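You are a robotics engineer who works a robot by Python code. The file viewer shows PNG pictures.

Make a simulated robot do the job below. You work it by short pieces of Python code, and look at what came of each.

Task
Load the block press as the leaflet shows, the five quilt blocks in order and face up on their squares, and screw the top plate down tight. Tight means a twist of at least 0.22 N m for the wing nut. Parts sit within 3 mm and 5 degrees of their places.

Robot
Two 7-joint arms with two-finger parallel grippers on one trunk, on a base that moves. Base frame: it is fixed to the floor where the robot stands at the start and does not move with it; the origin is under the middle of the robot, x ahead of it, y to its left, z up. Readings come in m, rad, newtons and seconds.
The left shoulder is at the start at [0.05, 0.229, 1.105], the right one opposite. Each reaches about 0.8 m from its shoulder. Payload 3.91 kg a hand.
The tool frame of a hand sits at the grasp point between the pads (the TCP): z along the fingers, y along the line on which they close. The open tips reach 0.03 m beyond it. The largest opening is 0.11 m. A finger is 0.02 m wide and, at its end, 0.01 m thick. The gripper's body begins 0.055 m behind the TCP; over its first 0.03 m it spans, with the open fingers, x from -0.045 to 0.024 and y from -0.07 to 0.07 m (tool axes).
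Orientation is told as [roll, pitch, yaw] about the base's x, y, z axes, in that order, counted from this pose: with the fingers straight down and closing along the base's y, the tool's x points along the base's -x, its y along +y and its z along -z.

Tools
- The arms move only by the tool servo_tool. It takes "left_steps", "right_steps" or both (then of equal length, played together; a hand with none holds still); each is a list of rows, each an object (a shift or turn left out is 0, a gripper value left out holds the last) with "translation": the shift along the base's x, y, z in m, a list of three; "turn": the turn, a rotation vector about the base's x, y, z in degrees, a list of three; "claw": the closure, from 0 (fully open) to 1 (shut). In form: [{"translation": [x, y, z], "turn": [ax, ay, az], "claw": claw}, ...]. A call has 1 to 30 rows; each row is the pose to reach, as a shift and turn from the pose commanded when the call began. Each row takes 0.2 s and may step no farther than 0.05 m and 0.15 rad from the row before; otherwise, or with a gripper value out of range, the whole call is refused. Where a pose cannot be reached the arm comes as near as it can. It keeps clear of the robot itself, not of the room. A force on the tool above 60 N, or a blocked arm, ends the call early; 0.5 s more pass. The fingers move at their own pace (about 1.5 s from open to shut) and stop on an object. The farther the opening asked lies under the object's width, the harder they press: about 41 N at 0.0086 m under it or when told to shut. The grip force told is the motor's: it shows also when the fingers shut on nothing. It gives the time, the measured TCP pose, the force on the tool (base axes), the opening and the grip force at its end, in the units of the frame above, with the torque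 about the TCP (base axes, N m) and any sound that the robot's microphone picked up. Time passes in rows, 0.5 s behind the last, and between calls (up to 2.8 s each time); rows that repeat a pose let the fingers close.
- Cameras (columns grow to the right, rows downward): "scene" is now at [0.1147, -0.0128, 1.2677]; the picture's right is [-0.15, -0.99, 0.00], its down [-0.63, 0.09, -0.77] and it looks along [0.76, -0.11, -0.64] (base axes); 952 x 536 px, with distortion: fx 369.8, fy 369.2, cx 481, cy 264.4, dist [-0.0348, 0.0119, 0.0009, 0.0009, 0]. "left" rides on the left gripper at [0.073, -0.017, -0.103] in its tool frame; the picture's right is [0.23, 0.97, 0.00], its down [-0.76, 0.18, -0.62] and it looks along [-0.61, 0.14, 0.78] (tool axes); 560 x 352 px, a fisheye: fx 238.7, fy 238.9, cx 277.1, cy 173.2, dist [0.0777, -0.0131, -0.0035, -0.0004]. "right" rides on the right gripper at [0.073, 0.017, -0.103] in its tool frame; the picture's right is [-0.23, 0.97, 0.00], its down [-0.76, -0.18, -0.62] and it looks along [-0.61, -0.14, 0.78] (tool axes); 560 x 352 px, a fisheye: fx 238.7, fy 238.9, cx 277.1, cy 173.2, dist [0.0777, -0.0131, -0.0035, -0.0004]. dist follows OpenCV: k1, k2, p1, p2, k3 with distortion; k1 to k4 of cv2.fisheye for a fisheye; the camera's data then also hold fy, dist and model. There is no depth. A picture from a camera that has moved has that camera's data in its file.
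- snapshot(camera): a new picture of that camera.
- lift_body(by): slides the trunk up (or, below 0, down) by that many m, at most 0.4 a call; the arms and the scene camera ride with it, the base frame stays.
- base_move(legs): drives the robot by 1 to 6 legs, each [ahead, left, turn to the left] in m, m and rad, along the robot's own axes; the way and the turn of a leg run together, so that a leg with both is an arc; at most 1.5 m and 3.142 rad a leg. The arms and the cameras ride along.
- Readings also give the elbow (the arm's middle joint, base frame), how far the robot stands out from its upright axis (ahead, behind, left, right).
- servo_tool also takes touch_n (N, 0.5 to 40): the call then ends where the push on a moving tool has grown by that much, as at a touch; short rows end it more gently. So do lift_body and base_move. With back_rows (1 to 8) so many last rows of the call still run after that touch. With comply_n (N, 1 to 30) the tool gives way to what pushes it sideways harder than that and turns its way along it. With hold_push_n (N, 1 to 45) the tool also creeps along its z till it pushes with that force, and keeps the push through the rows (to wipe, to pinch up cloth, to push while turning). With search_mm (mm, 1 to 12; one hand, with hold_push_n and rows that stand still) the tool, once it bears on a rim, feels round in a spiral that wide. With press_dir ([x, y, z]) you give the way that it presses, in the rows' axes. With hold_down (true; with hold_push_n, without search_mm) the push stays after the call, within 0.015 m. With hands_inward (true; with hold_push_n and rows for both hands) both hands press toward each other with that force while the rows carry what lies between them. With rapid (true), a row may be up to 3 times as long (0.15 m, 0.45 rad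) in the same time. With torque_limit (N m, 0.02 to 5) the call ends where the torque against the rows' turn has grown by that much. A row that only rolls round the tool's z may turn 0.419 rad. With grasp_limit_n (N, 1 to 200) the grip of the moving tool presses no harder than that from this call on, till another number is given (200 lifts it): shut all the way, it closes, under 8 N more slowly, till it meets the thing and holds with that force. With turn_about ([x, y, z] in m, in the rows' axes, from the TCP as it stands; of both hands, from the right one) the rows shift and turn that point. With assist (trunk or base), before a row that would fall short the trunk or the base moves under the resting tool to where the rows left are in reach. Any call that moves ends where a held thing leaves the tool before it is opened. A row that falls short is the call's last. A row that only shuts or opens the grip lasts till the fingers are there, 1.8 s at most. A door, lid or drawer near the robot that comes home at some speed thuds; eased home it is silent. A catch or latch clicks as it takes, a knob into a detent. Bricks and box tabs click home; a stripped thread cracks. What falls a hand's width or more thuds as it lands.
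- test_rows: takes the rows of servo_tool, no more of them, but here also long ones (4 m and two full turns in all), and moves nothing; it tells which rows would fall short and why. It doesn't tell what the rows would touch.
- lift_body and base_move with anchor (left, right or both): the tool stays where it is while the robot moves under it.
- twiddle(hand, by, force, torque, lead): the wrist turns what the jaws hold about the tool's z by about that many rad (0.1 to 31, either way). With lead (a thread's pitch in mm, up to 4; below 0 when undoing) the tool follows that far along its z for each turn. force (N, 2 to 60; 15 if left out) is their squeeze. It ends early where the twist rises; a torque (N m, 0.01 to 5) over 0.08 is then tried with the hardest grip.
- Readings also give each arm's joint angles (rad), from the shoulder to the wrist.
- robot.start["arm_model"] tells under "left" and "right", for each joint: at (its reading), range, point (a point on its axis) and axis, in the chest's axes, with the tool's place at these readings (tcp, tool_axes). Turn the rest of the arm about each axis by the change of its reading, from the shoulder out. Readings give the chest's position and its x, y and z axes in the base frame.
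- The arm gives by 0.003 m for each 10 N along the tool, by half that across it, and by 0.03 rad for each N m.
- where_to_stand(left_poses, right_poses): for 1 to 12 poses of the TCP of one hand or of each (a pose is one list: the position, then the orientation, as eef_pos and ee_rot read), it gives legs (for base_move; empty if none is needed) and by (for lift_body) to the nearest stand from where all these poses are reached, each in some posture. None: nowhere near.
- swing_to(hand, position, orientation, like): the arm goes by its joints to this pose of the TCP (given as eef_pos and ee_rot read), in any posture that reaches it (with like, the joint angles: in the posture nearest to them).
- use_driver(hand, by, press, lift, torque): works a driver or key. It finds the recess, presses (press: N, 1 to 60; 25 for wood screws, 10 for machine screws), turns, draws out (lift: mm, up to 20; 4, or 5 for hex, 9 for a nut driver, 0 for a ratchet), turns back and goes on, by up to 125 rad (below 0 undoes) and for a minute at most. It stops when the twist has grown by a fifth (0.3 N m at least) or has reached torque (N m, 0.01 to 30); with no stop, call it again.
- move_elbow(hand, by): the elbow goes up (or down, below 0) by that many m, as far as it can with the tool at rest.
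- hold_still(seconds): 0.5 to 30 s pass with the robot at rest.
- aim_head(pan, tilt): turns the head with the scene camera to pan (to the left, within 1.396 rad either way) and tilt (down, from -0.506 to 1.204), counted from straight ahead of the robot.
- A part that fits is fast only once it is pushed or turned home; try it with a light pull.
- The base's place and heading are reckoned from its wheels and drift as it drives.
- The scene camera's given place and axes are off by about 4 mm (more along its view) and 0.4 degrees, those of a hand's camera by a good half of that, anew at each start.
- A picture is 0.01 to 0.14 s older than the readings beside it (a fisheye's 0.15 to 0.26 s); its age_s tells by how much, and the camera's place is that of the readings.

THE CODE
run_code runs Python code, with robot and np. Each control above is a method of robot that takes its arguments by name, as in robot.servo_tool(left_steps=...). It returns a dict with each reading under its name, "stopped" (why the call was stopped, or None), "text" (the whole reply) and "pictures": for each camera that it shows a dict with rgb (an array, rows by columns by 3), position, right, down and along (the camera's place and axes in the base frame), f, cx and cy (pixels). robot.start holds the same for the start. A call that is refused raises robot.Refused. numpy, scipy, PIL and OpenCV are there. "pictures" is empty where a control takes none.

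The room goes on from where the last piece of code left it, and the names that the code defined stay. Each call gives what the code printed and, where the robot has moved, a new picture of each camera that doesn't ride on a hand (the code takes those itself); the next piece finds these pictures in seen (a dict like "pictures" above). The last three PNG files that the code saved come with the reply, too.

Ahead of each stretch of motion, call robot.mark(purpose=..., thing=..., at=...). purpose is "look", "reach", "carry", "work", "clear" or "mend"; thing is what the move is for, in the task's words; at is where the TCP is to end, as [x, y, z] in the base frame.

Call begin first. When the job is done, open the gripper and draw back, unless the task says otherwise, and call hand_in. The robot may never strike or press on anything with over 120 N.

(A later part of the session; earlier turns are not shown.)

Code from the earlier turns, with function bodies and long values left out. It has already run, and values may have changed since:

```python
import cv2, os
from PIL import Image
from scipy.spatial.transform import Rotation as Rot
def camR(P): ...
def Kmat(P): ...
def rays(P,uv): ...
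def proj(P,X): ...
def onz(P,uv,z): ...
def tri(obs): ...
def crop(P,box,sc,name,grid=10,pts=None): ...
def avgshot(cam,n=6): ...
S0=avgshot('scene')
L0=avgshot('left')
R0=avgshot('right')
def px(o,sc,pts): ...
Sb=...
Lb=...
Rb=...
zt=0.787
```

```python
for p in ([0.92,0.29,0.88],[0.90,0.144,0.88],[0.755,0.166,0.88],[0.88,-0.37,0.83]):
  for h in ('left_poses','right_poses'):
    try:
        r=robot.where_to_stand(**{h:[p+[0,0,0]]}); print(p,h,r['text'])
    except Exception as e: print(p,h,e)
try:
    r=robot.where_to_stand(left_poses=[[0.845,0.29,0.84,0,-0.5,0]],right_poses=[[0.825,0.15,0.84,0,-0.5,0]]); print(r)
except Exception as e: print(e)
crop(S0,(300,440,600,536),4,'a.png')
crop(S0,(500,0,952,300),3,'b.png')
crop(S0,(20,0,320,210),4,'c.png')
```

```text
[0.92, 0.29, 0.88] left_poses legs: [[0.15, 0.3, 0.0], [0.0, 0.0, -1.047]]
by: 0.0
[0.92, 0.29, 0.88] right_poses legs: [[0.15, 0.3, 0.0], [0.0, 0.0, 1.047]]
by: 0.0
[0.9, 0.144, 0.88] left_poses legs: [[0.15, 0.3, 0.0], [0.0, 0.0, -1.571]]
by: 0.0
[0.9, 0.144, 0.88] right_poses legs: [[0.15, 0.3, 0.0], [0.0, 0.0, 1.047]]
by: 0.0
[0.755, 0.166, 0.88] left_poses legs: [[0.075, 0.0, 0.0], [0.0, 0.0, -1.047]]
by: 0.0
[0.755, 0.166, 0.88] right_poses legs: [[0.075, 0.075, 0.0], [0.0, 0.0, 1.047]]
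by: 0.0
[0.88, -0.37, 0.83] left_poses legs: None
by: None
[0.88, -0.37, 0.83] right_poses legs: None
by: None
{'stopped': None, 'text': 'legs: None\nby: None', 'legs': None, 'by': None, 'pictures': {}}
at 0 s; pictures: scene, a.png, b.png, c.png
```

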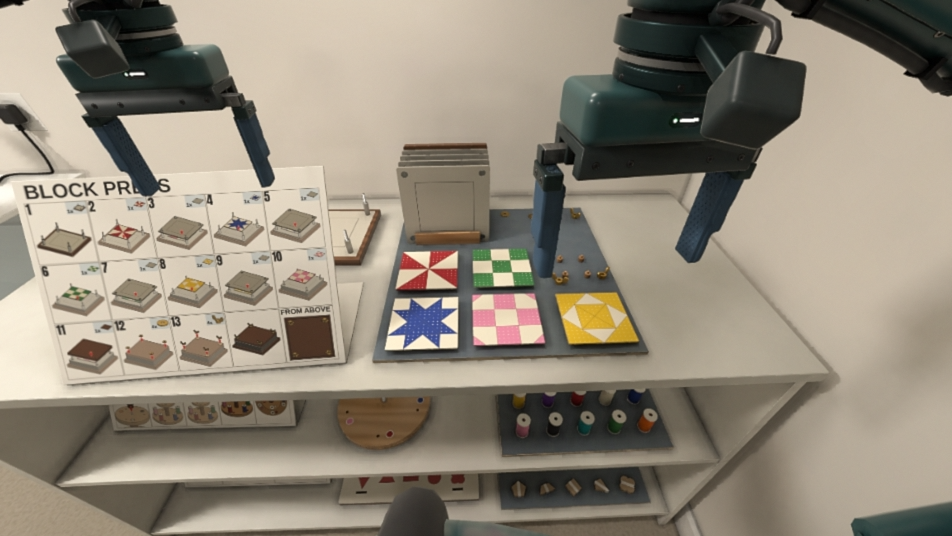

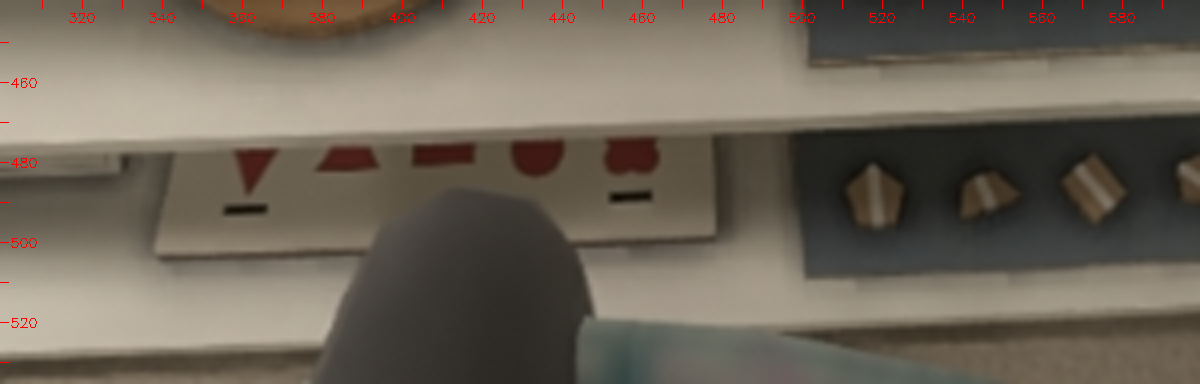

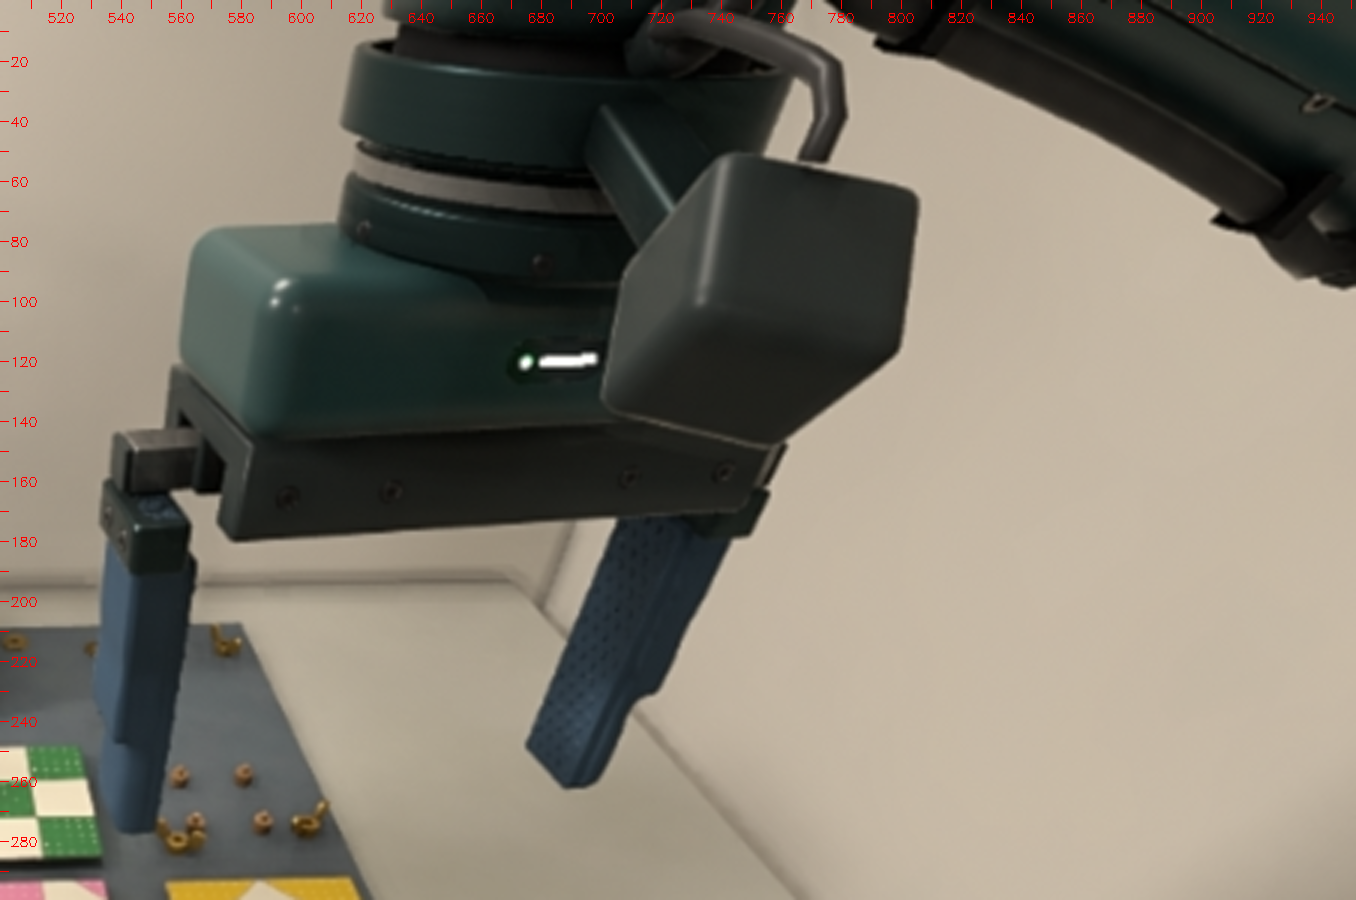

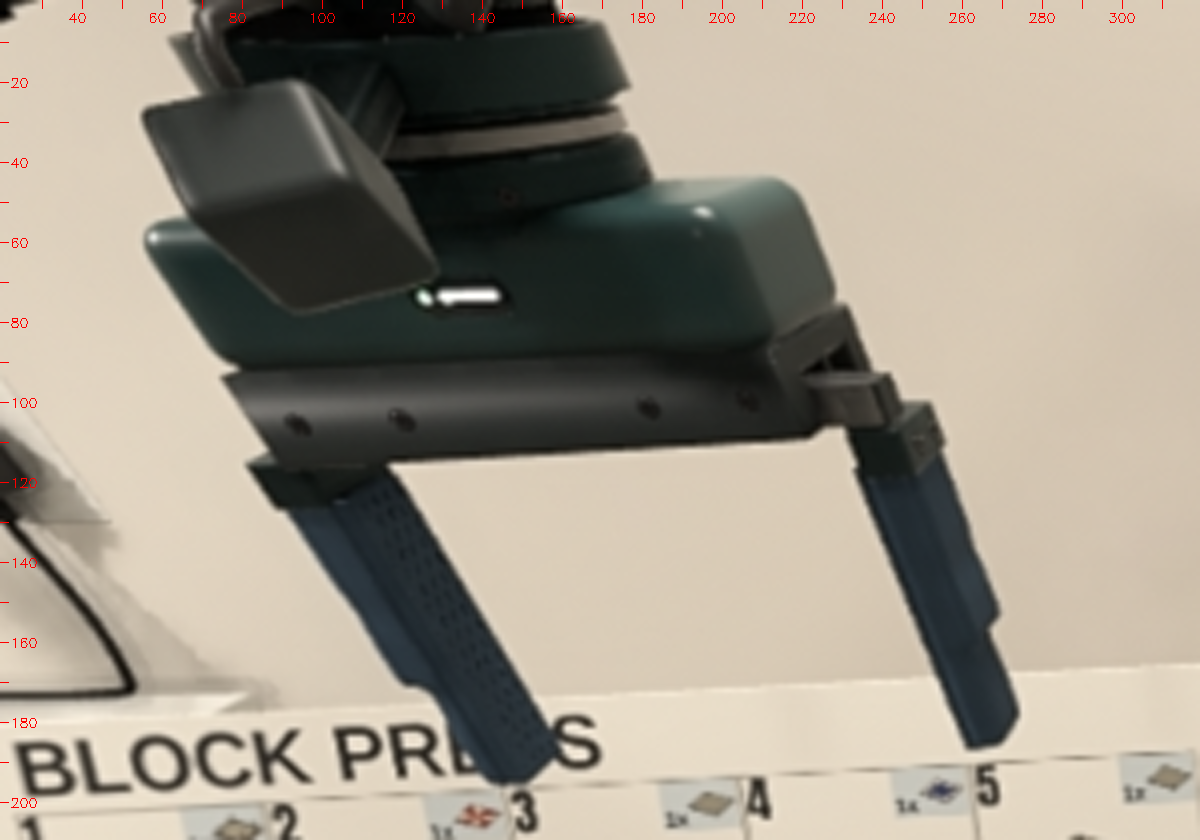

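```python
robot.mark(purpose='look',thing='room for the base in front of the shelf',at=[0.3179,-0.1517,1.115])
r=robot.aim_head(pan=-0.148,tilt=1.2); print(r['text'])
S1=avgshot('scene',3); print({k:v for k,v in S1.items() if k!='rgb'})
crop(S1,(150,130,800,536),2,'a.png')
```

```text
clock: 1.3
left_eef_pos: [0.5113, 0.2225, 1.1119]
left_ee_rot: [0.0, 0.001, 0.002]
left_wrist_force: [-0.4, 0.9, -0.1]
left_wrist_torque: [0.03, -0.01, 0.01]
left_opening: 0.11
left_grasp_force: 0.1
left_joint angles: [1.988, 0.653, -1.588, 1.353, -1.29, 1.869, -2.402]
left_elbow: [0.2869, 0.4019, 1.2074]
right_eef_pos: [0.3179, -0.1517, 1.115]
right_ee_rot: [0.0, 0.001, 0.001]
right_wrist_force: [-0.4, 0.0, -0.1]
right_wrist_torque: [0.03, 0.0, 0.02]
right_opening: 0.1101
right_grasp_force: 0.0
right_joint angles: [1.948, 0.759, -1.265, 2.08, -1.03, 1.902, -1.684]
right_elbow: [0.2685, -0.4306, 1.1997]
trunk travel left (down, up): [-0.325, 0.178]
robot x, y, heading: [-0.002, -0.0007, -0.0]
stands out: [0.558, 0.295, 0.464, 0.495]
chest position: [0.0002, 0.0011, 1.1047]
chest axes: [[1.0, 0.0, 0.0], [0.0, 1.0, 0.0], [0.0, 0.0, 1.0]]
head pan, tilt: [-0.148, 1.199]
{'position': array([ 0.0851, -0.0084,  1.2304]), 'right': array([-0.148, -0.989,  0.   ]), 'down': array([-0.9213,  0.1379, -0.3636]), 'along': array([ 0.3596, -0.0538, -0.9316]), 'f': 369.8, 'cx': 481.0, 'cy': 264.4, 'fy': 369.2, 'dist': array([-0.0348,  0.0119,  0.0009,  0.0009,  0.    ]), 'model': 'radial', 'age_s': 0.021}
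at 1 s; pictures: scene, a.png
```

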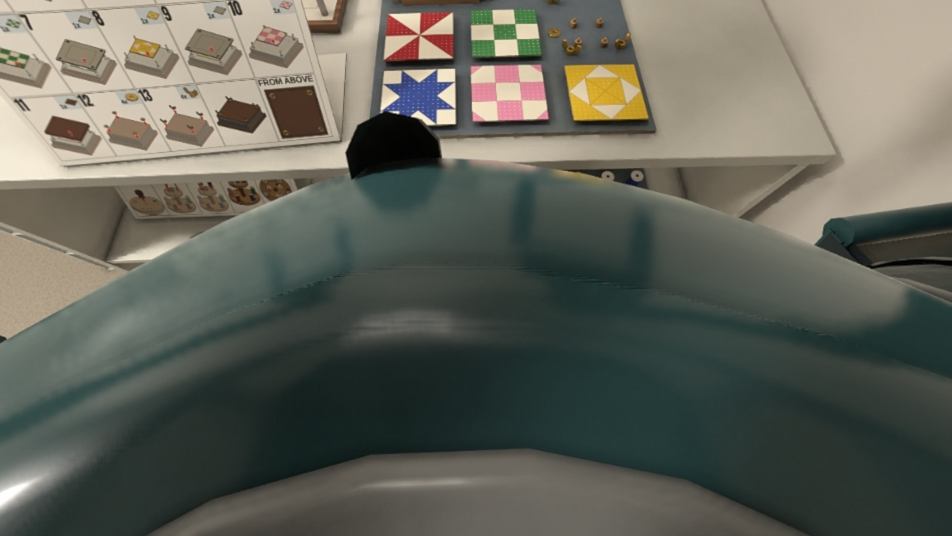

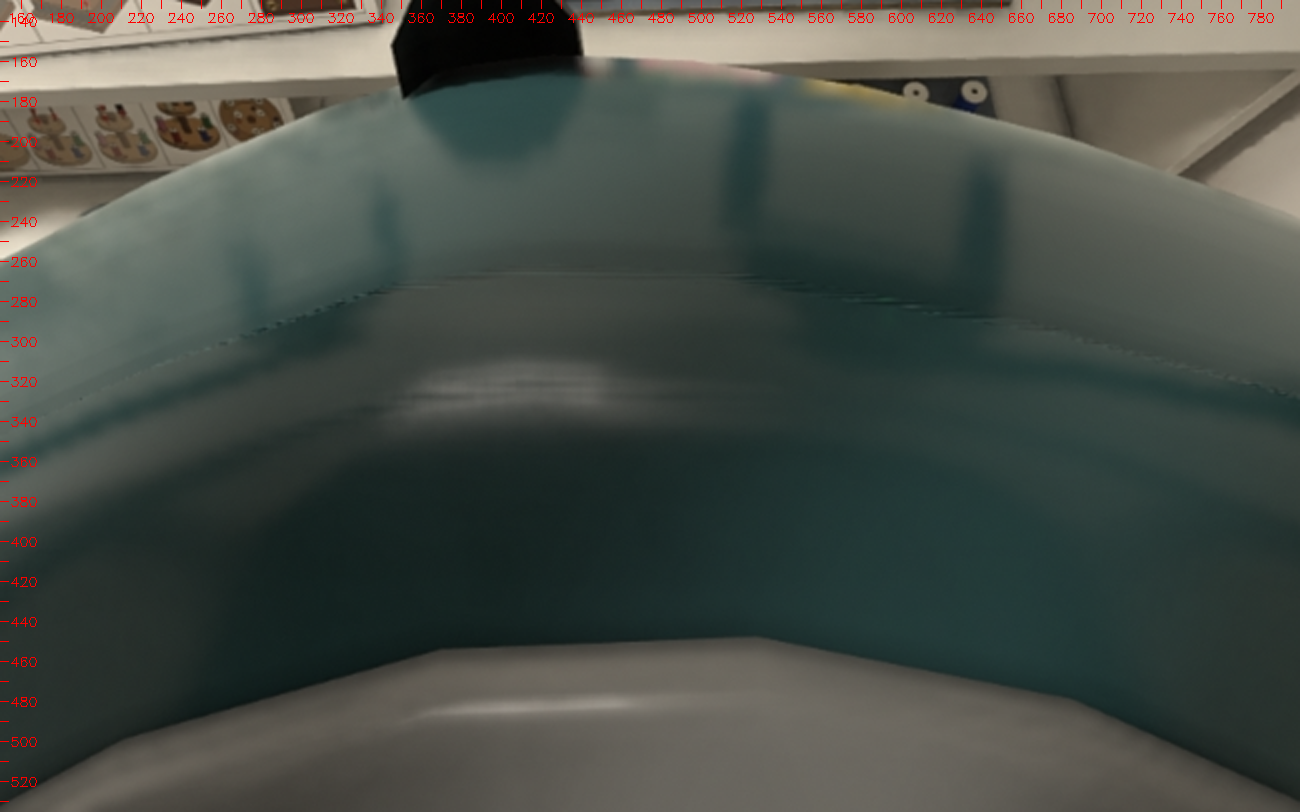

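```python
uv=[(u,0) for u in range(60,520,40)]
print(onz(R0,uv,0.0)); print(onz(R0,uv,0.3))
print('table left-front corner',onz(L0,[(501,139)],0.787),onz(L0,[(455,195)],0.787))
print('table right-front',onz(R0,[(97,126)],0.787))
crop(R0,(0,0,560,140),3,'a.png')
crop(S1,(480,0,680,140),7,'b.png')
AM=robot.start['arm_model']
def fk(h,q,allp=False):
    m=AM[h]; R=np.eye(3); t=np.zeros(3); pts=[];axs=[]
    for i in range(7):
        p=np.array(m['point'][i]); a=np.array(m['axis'][i]); a=a/np.linalg.norm(a)
        pts.append(R@p+t); axs.append(R@a)
        th=q[i]-m['at'][i]; K=np.array([[0,-a[2],a[1]],[a[2],0,-a[0]],[-a[1],a[0],0]])
        Ri=np.eye(3)+np.sin(th)*K+(1-np.cos(th))*K@K
        t=R@(p-Ri@p)+t; R=R@Ri
    T=np.array(m['tool_axes']).T
    if allp: return R@np.array(m['tcp'])+t,R@T,np.array(pts),np.array(axs)
    return R@np.array(m['tcp'])+t,R@T
for h in ('left','right'):
    print(fk(h,np.zeros(7),True))
```

```text
[[-0.2724 -1.2397  0.    ]
 [-0.1227 -0.9782  0.    ]
 [-0.0123 -0.7576  0.    ]
 [ 0.0724 -0.5609  0.    ]
 [ 0.1388 -0.3778  0.    ]
 [ 0.1912 -0.2007  0.    ]
 [ 0.232  -0.0235  0.    ]
 [ 0.2628  0.1596  0.    ]
 [ 0.2836  0.3555  0.    ]
 [ 0.2939  0.5731  0.    ]
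 [ 0.2914  0.8261  0.    ]
 [ 0.2711  1.1375  0.    ]]
[[-0.1452 -0.9671  0.3   ]
 [-0.0324 -0.77    0.3   ]
 [ 0.0508 -0.6037  0.3   ]
 [ 0.1147 -0.4555  0.3   ]
 [ 0.1647 -0.3175  0.3   ]
 [ 0.2041 -0.1841  0.3   ]
 [ 0.2349 -0.0506  0.3   ]
 [ 0.2581  0.0874  0.3   ]
 [ 0.2738  0.235   0.3   ]
 [ 0.2816  0.399   0.3   ]
 [ 0.2797  0.5897  0.3   ]
 [ 0.2643  0.8244  0.3   ]]
table left-front corner [[0.5214 0.8352 0.787 ]] [[0.7296 0.814  0.787 ]]
table right-front [[ 0.3454 -0.5864  0.787 ]]
(array([ 0.05  ,  0.2291, -0.7999]), array([[-1.    , -0.0002, -0.0001],
       [-0.0002,  1.    , -0.    ],
       [ 0.0001, -0.    , -1.    ]]), array([[ 0.05  ,  0.1646,  0.    ],
       [ 0.05  ,  0.229 ,  0.    ],
       [ 0.05  ,  0.229 , -0.093 ],
       [ 0.0701,  0.2289, -0.31  ],
       [ 0.05  ,  0.229 , -0.4059],
       [ 0.05  ,  0.229 , -0.6099],
       [ 0.05  ,  0.2291, -0.6649]]), array([[ 0.    , -1.    ,  0.    ],
       [ 1.    ,  0.    , -0.0001],
       [ 0.0001,  0.    ,  1.    ],
       [ 0.    , -1.    ,  0.    ],
       [ 0.0001,  0.0001,  1.    ],
       [ 0.0001, -1.    ,  0.0001],
       [ 0.0001,  0.    ,  1.    ]]))
(array([ 0.05 , -0.229, -0.8  ]), array([[-1.    , -0.0001,  0.    ],
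       [-0.0001,  1.    ,  0.    ],
       [-0.    ,  0.    , -1.    ]]), array([[ 0.05  , -0.1646,  0.    ],
       [ 0.05  , -0.229 ,  0.    ],
       [ 0.05  , -0.229 , -0.093 ],
       [ 0.07  , -0.229 , -0.31  ],
       [ 0.05  , -0.2289, -0.406 ],
       [ 0.05  , -0.229 , -0.61  ],
       [ 0.05  , -0.229 , -0.665 ]]), array([[ 0.    , -1.    ,  0.    ],
       [-1.    ,  0.    , -0.0001],
       [ 0.0001,  0.0001, -1.    ],
       [ 0.    , -1.    , -0.0001],
       [-0.    ,  0.    , -1.    ],
       [-0.    , -1.    , -0.    ],
       [ 0.    ,  0.    , -1.    ]]))
at 1 s; pictures: a.png, b.png
```

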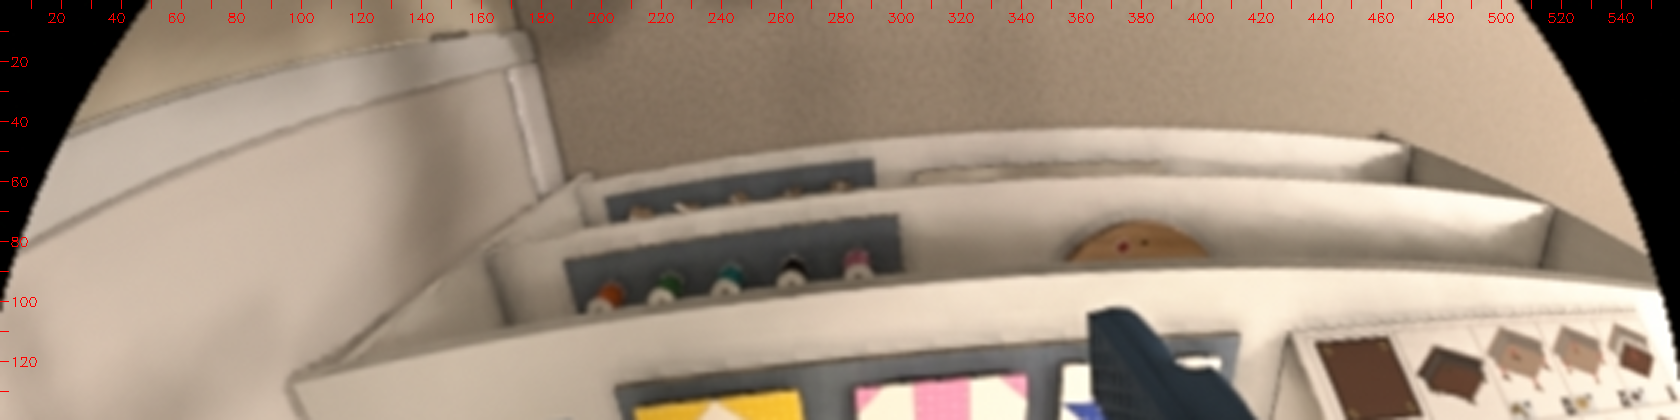

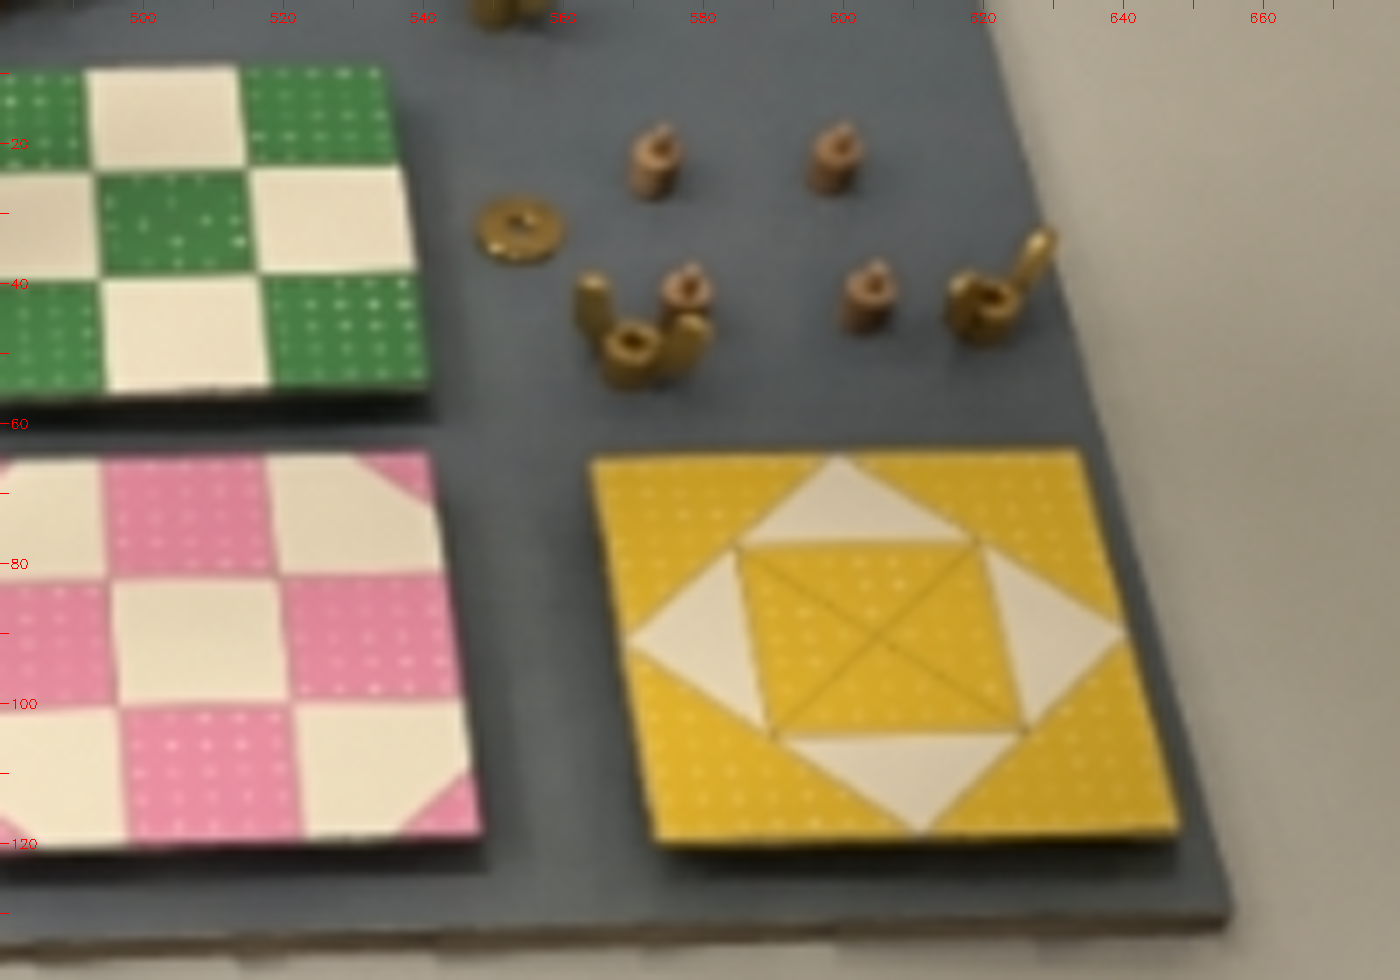

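```python
def Rx(a): c,s=np.cos(a),np.sin(a); return np.array([[1,0,0],[0,c,-s],[0,s,c]])
def Ry(a): c,s=np.cos(a),np.sin(a); return np.array([[c,0,s],[0,1,0],[-s,0,c]])
def Rz(a): c,s=np.cos(a),np.sin(a); return np.array([[c,-s,0],[s,c,0],[0,0,1]])
T0=np.diag([-1.,1,-1]); d2r=np.pi/180
def rpy2R(r): return Rz(r[2])@Ry(r[1])@Rx(r[0])@T0
def R2rpy(R): return Rot.from_matrix(R@T0.T).as_euler('xyz')
LIM=np.array(AM['left']['range']); SG={'left':1,'right':-1}
def unit(v): v=np.asarray(v,float); return v/np.linalg.norm(v)
def fk2(h,q):
    s=SG[h]; S=np.array([0.05,0.229*s,0]); R=Ry(-q[0])@Rx(s*q[1])@Rz(s*q[2]); E=S+R@[0.02,0,-0.31]
    R=R@Ry(-q[3]); W=E+R@[-0.02,0,-0.3]; R=R@Rz(s*q[4])@Ry(-q[5])@Rz(s*q[6])@T0
    return S,E,W,W+0.19*R[:,2],R
L1=np.hypot(.02,.31);L2=np.hypot(.02,.3)
def wrap(a): return (a+np.pi)%(2*np.pi)-np.pi
def ik(h,p,R,psi):
    """chest frame; psi=0 elbow up, + outward. returns list of q, E"""
    s=SG[h]; S=np.array([0.05,0.229*s,0]); W=p-0.19*R[:,2]; d=np.linalg.norm(W-S)
    if d>L1+L2-1e-4 or d<0.19: return [],None
    n=(W-S)/d; a=(d*d+L1*L1-L2*L2)/(2*d); r=np.sqrt(L1*L1-a*a)
    up=unit(np.array([0,0,1.])-n[2]*n); out=np.cross(up,n)*s
    E=S+a*n+r*(np.cos(psi)*up+np.sin(psi)*out)
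    g=np.pi-np.arccos((L1*L1+L2*L2-d*d)/(2*L1*L2)); q4=g+np.arctan2(.02,.31)+np.arctan2(.02,.3)
    e0=np.array([0.02,0,-0.31]); f0=Ry(-q4)@[-0.02,0,-0.3]
    def fr(a,b): x=unit(a); z=unit(np.cross(a,b)); return np.stack([x,np.cross(z,x),z],1)
    Rs=fr(E-S,W-E)@fr(e0,f0).T
    b=np.arcsin(np.clip(-Rs[1,2],-1,1)); A=np.arctan2(Rs[0,2],Rs[2,2]); C=np.arctan2(Rs[1,0],Rs[1,1])
    sh=[(-A,s*b,s*C),(wrap(-A+np.pi),wrap(s*(np.pi-b)),wrap(s*C+np.pi))]
    M=(Rs@Ry(-q4)).T@R@T0.T
    be=np.arccos(np.clip(M[2,2],-1,1)); al=np.arctan2(M[1,2],M[0,2]); ga=np.arctan2(M[2,1],-M[2,0])
    wr=[(s*al,-be,s*ga),(wrap(s*al+np.pi),be,wrap(s*ga+np.pi))]
    Q=[np.array(a_+(q4,)+w_) for a_ in sh for w_ in wr]
    return Q,E
def margin(q): return np.min(np.minimum(q-LIM[:,0],LIM[:,1]-q))
def psi_of(h,q):
    S,E,W,_,_=fk2(h,q); n=unit(W-S); up=unit(np.array([0,0,1.])-n[2]*n); out=np.cross(up,n)*SG[h]
    return np.arctan2((E-S)@out,(E-S)@up)
for h in SG:
    q=np.array(AM[h]['at']); S,E,W,p,R=fk2(h,q); print(E,p,psi_of(h,q)); print(ik(h,p,R,psi_of(h,q))[0])
def box_edges(lo,hi):
    c=np.array([[x,y,z] for x in (lo[0],hi[0]) for y in (lo[1],hi[1]) for z in (lo[2],hi[2])])
    return [(c[i],c[j]) for i in range(8) for j in range(i) if np.sum(c[i]!=c[j])==1]
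def draw(P,segs,name,box=None,sc=2):
    im=np.clip(P['rgb'],0,255).astype(np.uint8); H,Wd=im.shape[:2]; box=box or (0,0,Wd,H)
    im=cv2.resize(np.ascontiguousarray(im[box[1]:box[3],box[0]:box[2]]),None,fx=sc,fy=sc,interpolation=cv2.INTER_CUBIC)
    for a,b in segs:
        uv=(proj(P,np.linspace(a,b,12))-box[:2]+.5)*sc-.5
        cv2.polylines(im,[np.round(uv*16).astype(np.int32)],False,(0,255,255),1,cv2.LINE_AA,4)
    Image.fromarray(im).save(name)
def circ(c,r,R=np.eye(3),n=20):
    a=np.linspace(0,2*np.pi,n+1); p=np.array(c)+(np.c_[r*np.cos(a),r*np.sin(a),0*a])@R.T; return [(p[i],p[i+1]) for i in range(n)]
def handsegs(p,R,o,s):
    e=box_edges((-.01,o/2,0.005),(.01,o/2+.01,.03))+box_edges((-.01,-o/2-.01,0.005),(.01,-o/2,.03))+box_edges((-.024,-.056,-.105),(.024,.056,-.055))+circ((0,0,-.135),.04)+box_edges((.06,-s*.017-.018,-.135),(.1,-s*.017+.018,-.095))
    return [(p+R@a,p+R@b) for a,b in e]
st=robot.start
draw(S0,handsegs(np.array(st['right_eef_pos']),rpy2R(st['right_ee_rot']),.11,-1),'a.png',(500,0,952,300),3)
draw(S0,handsegs(np.array(st['left_eef_pos']),rpy2R(st['left_ee_rot']),.11,1),'b.png',(20,0,320,210),4)
print(robot.test_rows(left_steps=[{'translation':[0.1,0,0]}]))
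```

```text
[0.2864 0.4015 0.1042] [0.51   0.2237 0.0079] 1.5528475222257345
[array([ 1.9874,  0.6533, -1.5877,  1.3526,  1.8511, -1.8696,  0.7402]), array([ 1.9874,  0.6533, -1.5877,  1.3526, -1.2905,  1.8696, -2.4014]), array([-1.1542,  2.4883,  1.5539,  1.3526,  1.8511, -1.8696,  0.7402]), array([-1.1542,  2.4883,  1.5539,  1.3526, -1.2905,  1.8696, -2.4014])]
[ 0.2691 -0.4286  0.0931] [ 0.318  -0.152   0.0103] 1.6304349386740082
[array([ 1.9473,  0.7594, -1.2654,  2.0803,  2.1115, -1.9015,  1.457 ]), array([ 1.9473,  0.7594, -1.2654,  2.0803, -1.0301,  1.9015, -1.6846]), array([-1.1943,  2.3822,  1.8762,  2.0803,  2.1115, -1.9015,  1.457 ]), array([-1.1943,  2.3822,  1.8762,  2.0803, -1.0301,  1.9015, -1.6846])]
{'stopped': None, 'text': 'every row is in reach', 'every row is in reach': '', 'pictures': {}}
at 1 s; pictures: scene, a.png, b.png
```

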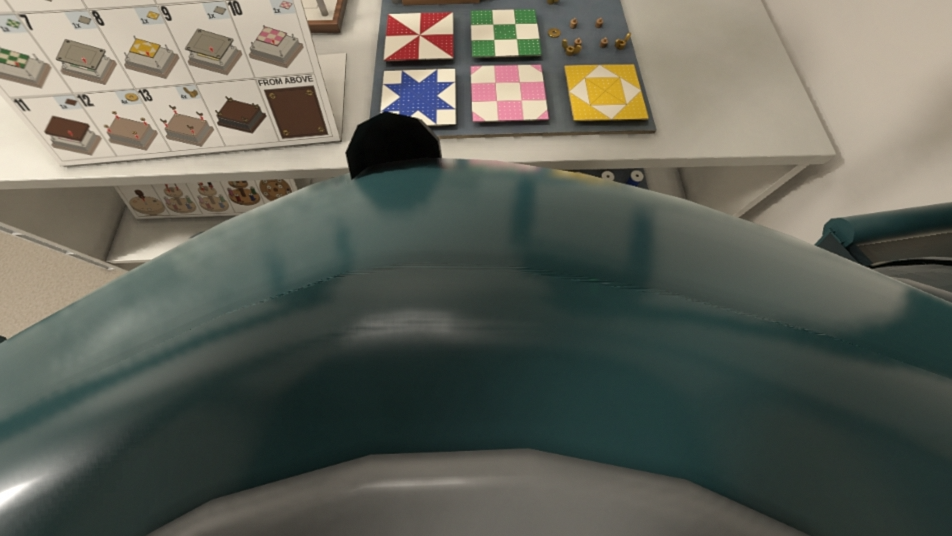

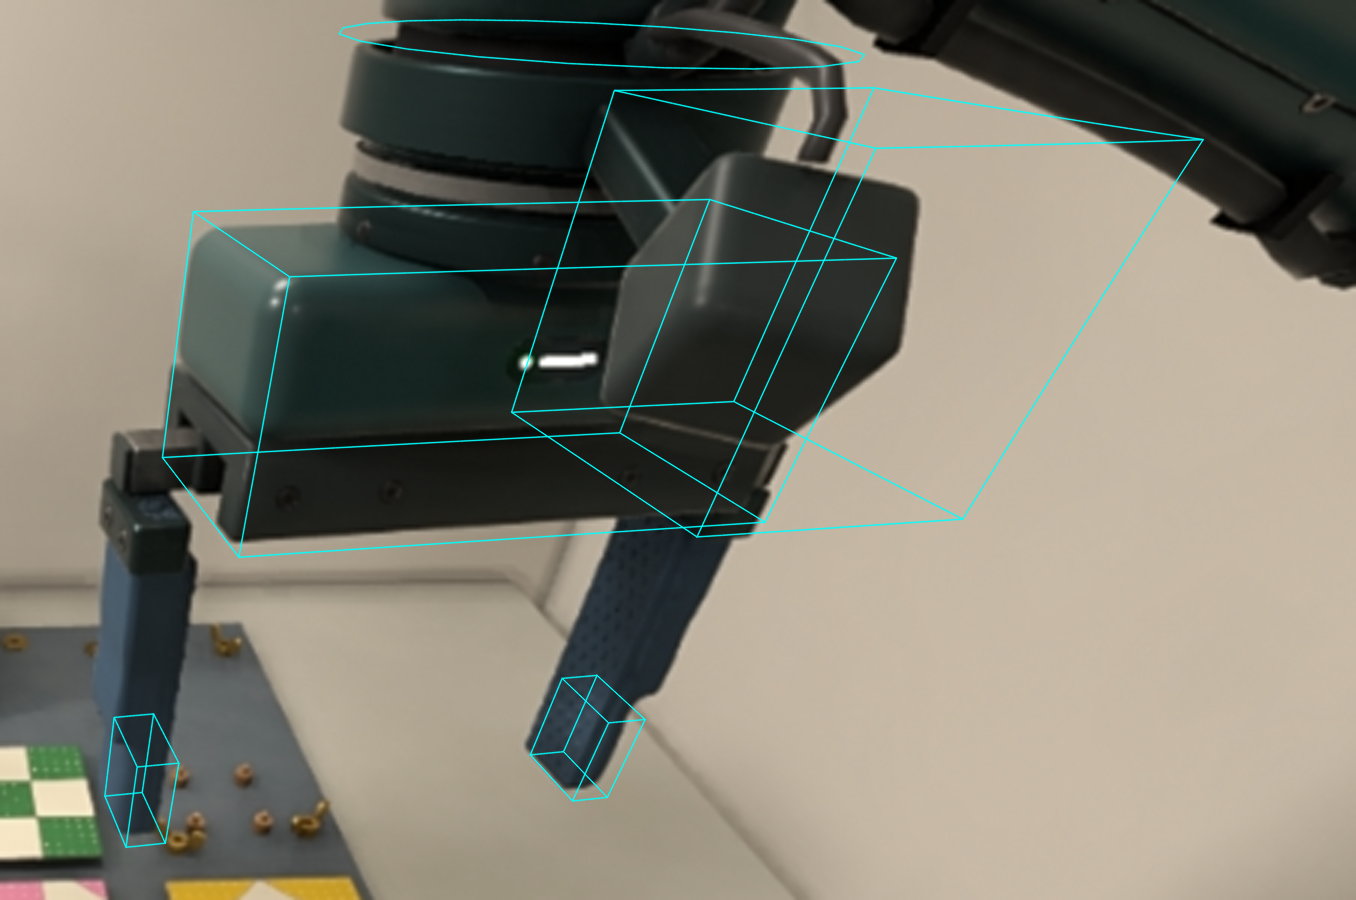

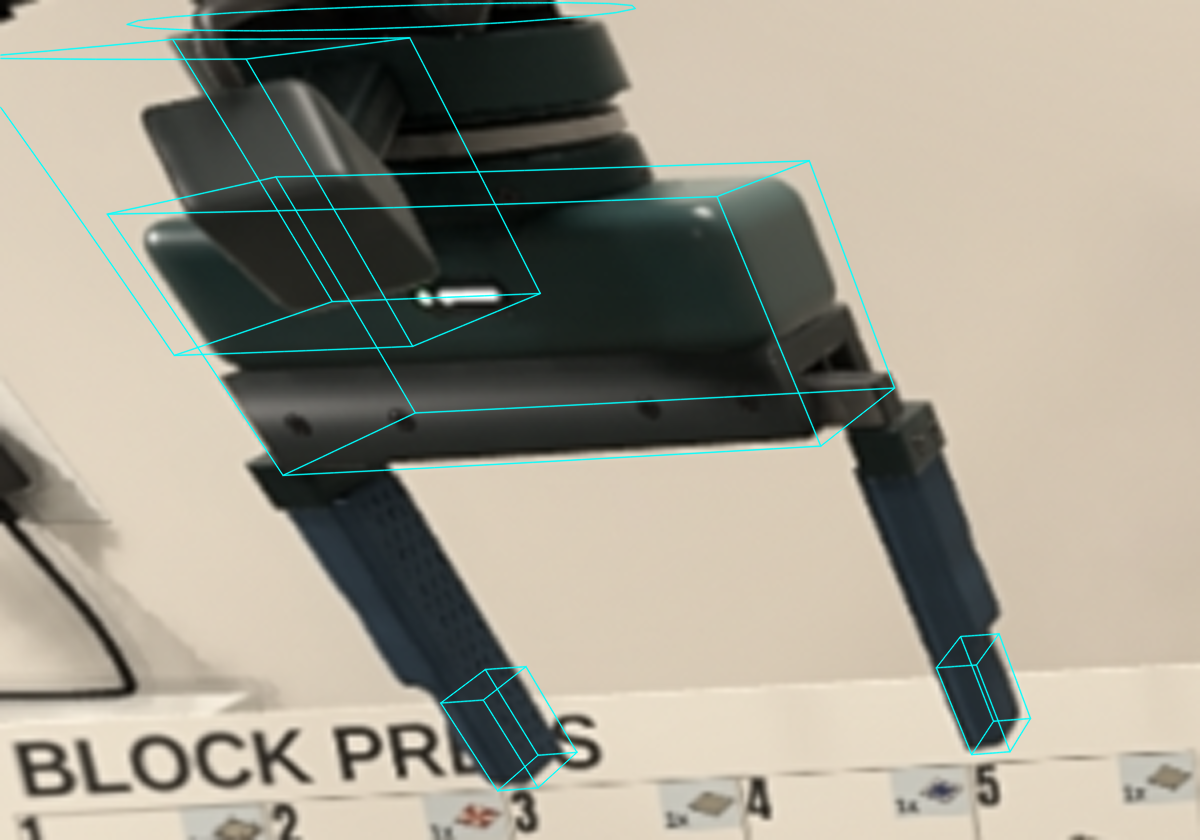

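```python
TH=-6.6*d2r; RT=Rz(TH)
def toT(p): return np.asarray(p,float)@RT
def toW(p): return np.asarray(p,float)@RT.T
leafW=np.array([[0.4864,0.1447,0.787],[0.5048,0.562,0.787],[0.6576,0.5556,1.045],[0.6323,0.1367,1.045]])
leafT=toT(leafW); print(leafT)
card=px((320,130),8,[(611,306),(1358,283),(1350,888),(700,905)])
print('card bottom',toT(onz(S0,card[2:],0.795)))
for z in (0.955,0.965,0.975):
    print(z,toT(onz(S0,card[:2],z)))
    print('   others',toT(onz(S0,px((320,130),8,[(626,259),(641,213),(655,173),(680,116),(668,140)]),z))[:,:2].T)
for k in Sb: print(k,toT(onz(S0,Sb[k],0.804)).mean(0))
def sd_box(X,c,R,hs):
    d=np.abs((X-c)@R)-hs; return np.linalg.norm(np.maximum(d,0),axis=1)+np.minimum(d.max(1),0)
def leafbox(Lp):
    a=unit(Lp[1]+Lp[2]-Lp[0]-Lp[3]); b=unit(Lp[2]+Lp[3]-Lp[0]-Lp[1]); b=unit(b-a*(a@b)); return (Lp.mean(0),np.stack([a,b,np.cross(a,b)],1),np.array([.211,.15,.003]))
OBS={'leaf':leafbox(leafT),'rack':(np.array([0.82,0.052,0.88]),np.eye(3),np.array([.06,.088,.088])),
 'wall':(np.array([1.49,0,1]),np.eye(3),np.array([.5,3,2])),'rwall':(np.array([0.5,-1.09,1]),np.eye(3),np.array([2,.5,2])),
 'table':(np.array([0.701,0.175,0.39]),np.eye(3),np.array([.283,.715,.397]))}
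def handspheres(h,o):
    s=SG[h]; L=[]
    for z in (-0.05,-0.03,-0.01): L+= [(0,o/2+.007,z,.013),(0,-o/2-.007,z,.013)]
    for x in (-.02,.012):
      for y in (-.043,-.015,.015,.043):
        for z in (-.066,-.09): L.append((x,y,z,.015))
    L+=[(0.079,-s*.018,-.112,.02),(0.05,-s*.015,-.135,.02),(0,0,-.12,.038),(0,0,-.15,.04)]
    return np.array(L)
def armspheres(h,S,E,W,p,R,o=0.03):
    H=handspheres(h,o); X=p+H[:,:3]@R.T
    return np.vstack([X,np.linspace(W,E,12),np.linspace(E,S,8)]),np.r_[H[:,3],np.linspace(.05,.06,12),np.full(8,.06)]
def clear(X,r,keys=None):
    return {k:float((sd_box(X,*OBS[k])-r).min()) for k in (keys or OBS)}
def armsol(h,base,p,R,psi,o=0.03):
    """base=(u,v,th,zc) in T frame"""
    Rb=Rz(base[2]); c=np.array([base[0],base[1],base[3]])
    Q,E=ik(h,Rb.T@(p-c),Rb.T@R,psi)
    if E is None: return None
    S=c+Rb@[0.05,0.229*SG[h],0]; E=c+Rb@E; W=p-0.19*R[:,2]
    return Q,armspheres(h,S,E,W,p,R,o),np.linalg.norm(W-S)
def scan(h,base,p,R,psis=range(0,181,20),o=0.03):
    for ps in psis:
        r=armsol(h,base,p,R,ps*d2r,o)
        if r is None: print('  out of reach'); return
        c=clear(*r[1],['leaf','rack','wall']); print('  psi',ps,'d %.3f'%r[2],{k:round(v,3) for k,v in c.items()},[round(margin(q),2) for q in r[0]], r[0][int(np.argmax([margin(q) for q in r[0]]))].round(2))
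PC=np.array([0.805,0.318,0.805])
for zc in (1.1,1.2):
  base=(0.17,0.28,0,zc); print(base)
  print('left'); scan('left',base,PC+[-0.025,0.067,0.03],rpy2R([0,0,-90*d2r]),range(0,91,30))
  print('right'); scan('right',base,PC+[-0.025,-0.067,0.03],rpy2R([0,0,90*d2r]),range(0,91,30))
```

```text
[[0.4665 0.1996 0.787 ]
 [0.4369 0.6163 0.787 ]
 [0.5894 0.6275 1.045 ]
 [0.6124 0.2085 1.045 ]]
card bottom [[ 0.772  -0.0373  0.795 ]
 [ 0.7702  0.1396  0.795 ]]
0.955 [[ 0.8013  0.1454  0.955 ]
 [ 0.8074 -0.039   0.955 ]]
   others [[0.8291 0.8579 0.8844 0.9248 0.9074]
 [0.1456 0.1458 0.1458 0.1443 0.1453]]
0.965 [[ 0.7794  0.1407  0.965 ]
 [ 0.7853 -0.0377  0.965 ]]
   others [[0.8062 0.8342 0.8598 0.8989 0.8821]
 [0.141  0.1412 0.1411 0.1397 0.1407]]
0.975 [[ 0.7574  0.1361  0.975 ]
 [ 0.7632 -0.0365  0.975 ]]
   others [[0.7834 0.8104 0.8353 0.873  0.8568]
 [0.1363 0.1365 0.1365 0.1351 0.1361]]
red [0.6702 0.0852 0.804 ]
green [ 0.6732 -0.0576  0.804 ]
blue [0.5341 0.0821 0.804 ]
pink [ 0.5388 -0.0553  0.804 ]
yellow [ 0.5358 -0.205   0.804 ]
(0.17, 0.28, 0, 1.1)
left
  psi 0 d 0.578 {'leaf': 0.008, 'rack': 0.202, 'wall': 0.152} [np.float64(-0.52), np.float64(-0.52), np.float64(-2.53), np.float64(-2.53)] [ 1.84 -0.21 -3.09  0.79  3.14 -1.04 -1.35]
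  psi 30 d 0.578 {'leaf': 0.003, 'rack': 0.202, 'wall': 0.152} [np.float64(-0.04), np.float64(-0.04), np.float64(-2.72), np.float64(-2.72)] [ 1.78 -0.02 -2.61  0.79  2.55 -1.1  -1.13]
  psi 60 d 0.578 {'leaf': -0.017, 'rack': 0.202, 'wall': 0.152} [np.float64(0.45), np.float64(0.45), np.float64(-0.46), np.float64(-0.46)] [ 1.64  0.12 -2.11  0.79  2.01 -1.25 -0.99]
  psi 90 d 0.578 {'leaf': -0.052, 'rack': 0.202, 'wall': 0.152} [np.float64(0.56), np.float64(0.56), np.float64(-0.54), np.float64(-0.54)] [ 1.45  0.17 -1.6   0.79  1.52 -1.45 -0.95]
right
  psi 0 d 0.599 {'leaf': -0.017, 'rack': 0.012, 'wall': 0.152} [np.float64(-0.53), np.float64(-0.53), np.float64(-2.4), np.float64(-2.4)] [ 1.71 -0.34 -3.09  0.53 -3.14 -1.18 -1.23]
  psi 30 d 0.599 {'leaf': -0.012, 'rack': 0.012, 'wall': 0.152} [np.float64(-0.03), np.float64(-0.03), np.float64(-2.53), np.float64(-2.53)] [ 1.67 -0.21 -2.6   0.53  2.58 -1.22 -1.09]
  psi 60 d 0.599 {'leaf': -0.009, 'rack': 0.012, 'wall': 0.152} [np.float64(0.28), np.float64(0.28), np.float64(-2.62), np.float64(-2.62)] [ 1.58 -0.12 -2.11  0.53  2.05 -1.32 -0.99]
  psi 90 d 0.599 {'leaf': -0.008, 'rack': 0.012, 'wall': 0.152} [np.float64(0.32), np.float64(0.32), np.float64(-2.66), np.float64(-2.66)] [ 1.45 -0.08 -1.61  0.53  1.54 -1.45 -0.96]
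(0.17, 0.28, 0, 1.2)
left
  psi 0 d 0.600 {'leaf': 0.013, 'rack': 0.202, 'wall': 0.152} [np.float64(-0.57), np.float64(-0.57), np.float64(-2.52), np.float64(-2.52)] [ 1.53 -0.22  3.13  0.52 -3.14 -1.01 -1.35]
  psi 30 d 0.600 {'leaf': 0.011, 'rack': 0.202, 'wall': 0.152} [np.float64(-0.08), np.float64(-0.08), np.float64(-2.65), np.float64(-2.65)] [ 1.5  -0.09 -2.65  0.52  2.56 -1.05 -1.2 ]
  psi 60 d 0.600 {'leaf': -0.002, 'rack': 0.202, 'wall': 0.152} [np.float64(0.41), np.float64(0.41), np.float64(-0.58), np.float64(-0.58)] [ 1.41  0.01 -2.14  0.52  2.01 -1.15 -1.1 ]
  psi 90 d 0.600 {'leaf': -0.02, 'rack': 0.202, 'wall': 0.152} [np.float64(0.45), np.float64(0.45), np.float64(-0.71), np.float64(-0.71)] [ 1.28  0.05 -1.63  0.52  1.49 -1.29 -1.08]
right
  out of reach
at 1 s; pictures: none, as the robot has not moved
```

```python
ST={}
def upd(r,show=True):
    ST.update({k:v for k,v in r.items() if k not in('pictures',)})
    if show: status(r)
    return r
def status(r=None):
    r=r or ST
    print('t',r['clock'],'stopped:',r['stopped'],'base',r['robot x, y, heading'],'chest z',r['chest position'][2])
    for h in SG:
        print(' ',h,np.array(r[h+'_eef_pos']),np.degrees(r[h+'_ee_rot']).round(1),'F',r[h+'_wrist_force'],'T',r[h+'_wrist_torque'],'open',r[h+'_opening'],'grip',r[h+'_grasp_force'],'\n     q',r[h+'_joint angles'],'psi %.0f'%np.degrees(psi_of(h,r[h+'_joint angles'])))
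    known=('clock','left_eef','left_ee_','left_wrist','left_open','left_grasp','left_joint','left_elbow','right_eef','right_ee_','right_wrist','right_open','right_grasp','right_joint','right_elbow','trunk travel','robot x','stands out','chest','head pan')
    for ln in r['text'].split('\n'):
        if not ln.startswith(known): print('  >>',ln)
upd(r,False)
def leg_to(x,y,th,frm=None):
    x0,y0,t0=frm or ST['robot x, y, heading']; d=Rz(-t0)[:2,:2]@[x-x0,y-y0]; a=wrap(th-t0)
    V=np.eye(2) if abs(a)<1e-6 else np.array([[np.sin(a),-(1-np.cos(a))],[1-np.cos(a),np.sin(a)]])/a
    l=np.linalg.solve(V,d); return [float(l[0]),float(l[1]),float(a)]
def fl(v): return [float(x) for x in v]
b=toW([0.163,0.30,0]); print(b,leg_to(b[0],b[1],TH))
robot.mark(purpose='reach',thing='leaflet',at=fl(toW([0.6,0.417,1.04])))
upd(robot.aim_head(pan=0.0,tilt=0.66),False)
upd(robot.base_move(legs=[leg_to(b[0],b[1],TH)])); print(ST['stands out'])
S2=avgshot('scene',4); L2s=avgshot('left',3); R2s=avgshot('right',3)
crop(L2s,(0,0,560,352),2,'l.png'); crop(R2s,(0,0,560,352),2,'r.png')
```

```text
[0.1964 0.2793 0.    ] [0.18205595152332882, 0.29109448972424984, -0.11519173063162569]
t 9.8 stopped: stopped in leg 1: the robot was blocked (the scanner: something stands in the base's way); the commanded pose is now the measured one base [0.165, 0.2441, -0.107] chest z 1.1049
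  left [0.697  0.411  1.1133] [ 0.1  0.  -6.2] F [0.1, -0.2, -0.2] T [-0.03, 0.05, -0.02] open 0.11 grip 0.0 
     q [1.988, 0.653, -1.588, 1.353, -1.29, 1.869, -2.402] psi 89
  right [0.4657 0.0582 1.1143] [ 0.  -0.1 -6.2] F [0.3, -0.2, 0.5] T [0.02, 0.05, 0.02] open 0.1101 grip 0.0 
     q [1.948, 0.759, -1.265, 2.08, -1.03, 1.902, -1.684] psi 93
  >> stops so far: 1
  >> stopped in leg 1: the robot was blocked (the scanner: something stands in the base's way); the commanded pose is now the measured one
[0.558, 0.295, 0.464, 0.495]
at 10 s; pictures: scene, l.png, r.png
```

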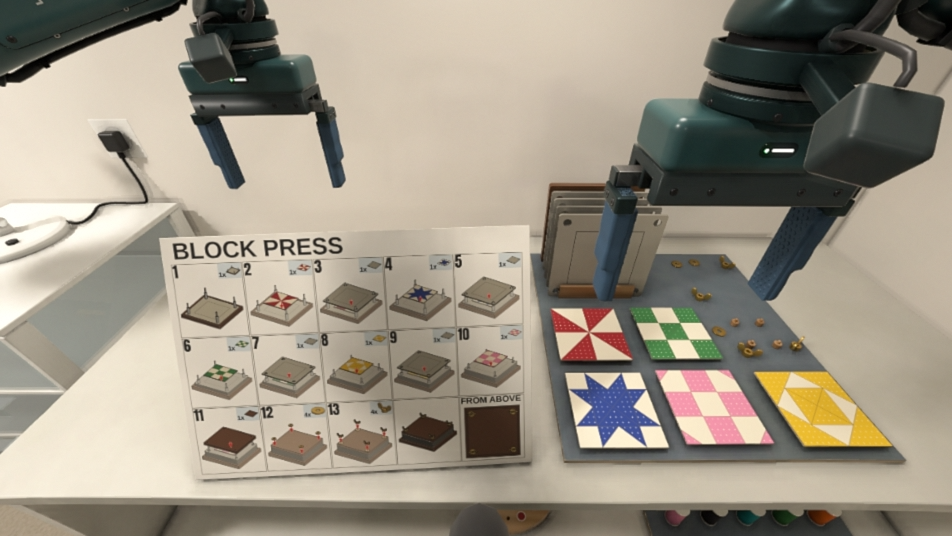

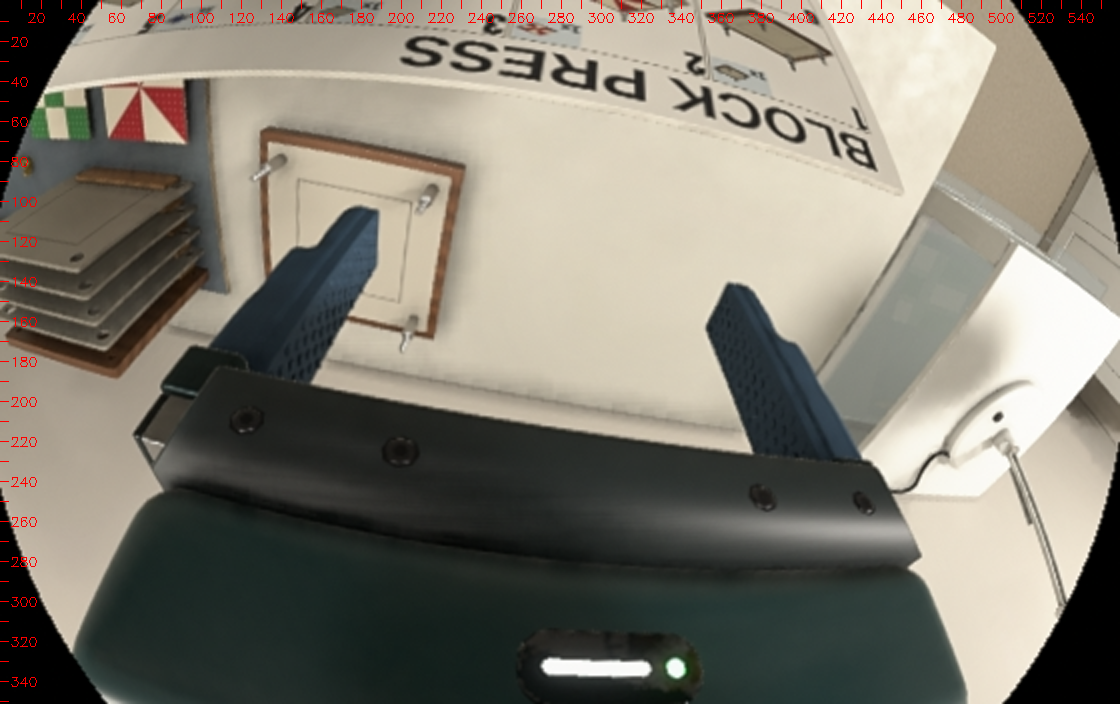

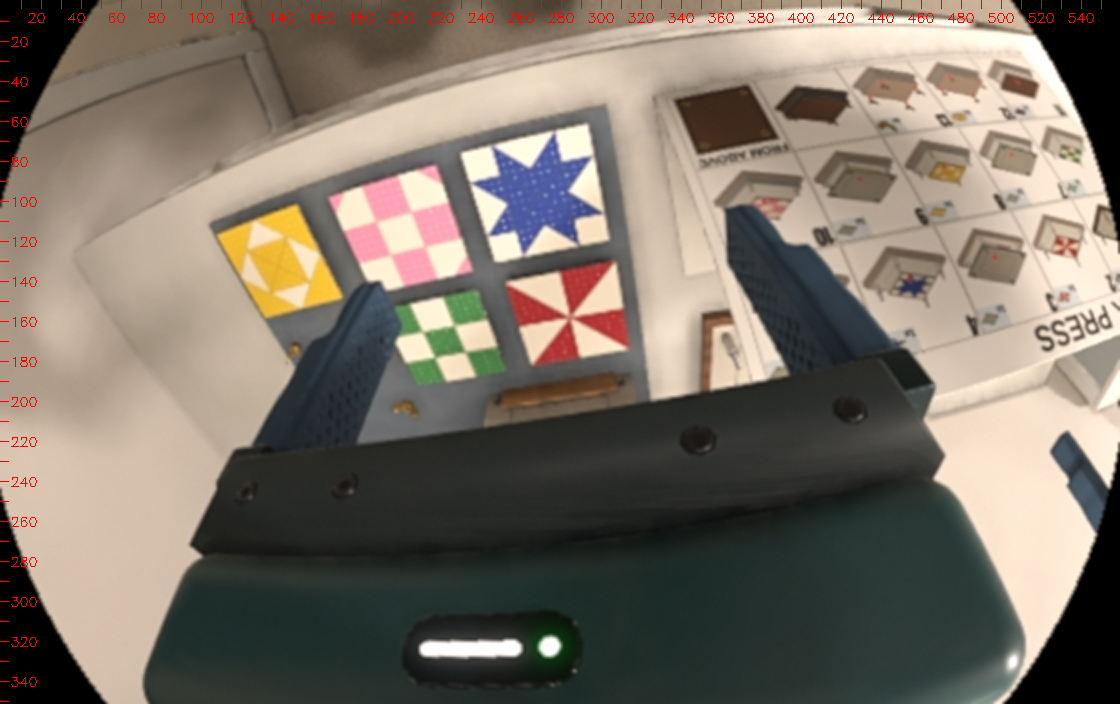

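```python
crop(S2,(530,170,830,370),5,'a.png')
crop(L2s,(0,30,250,200),6,'b.png')
crop(R2s,(100,40,400,220),5,'c.png')
```

```text
at 10 s; pictures: a.png, b.png, c.png
```

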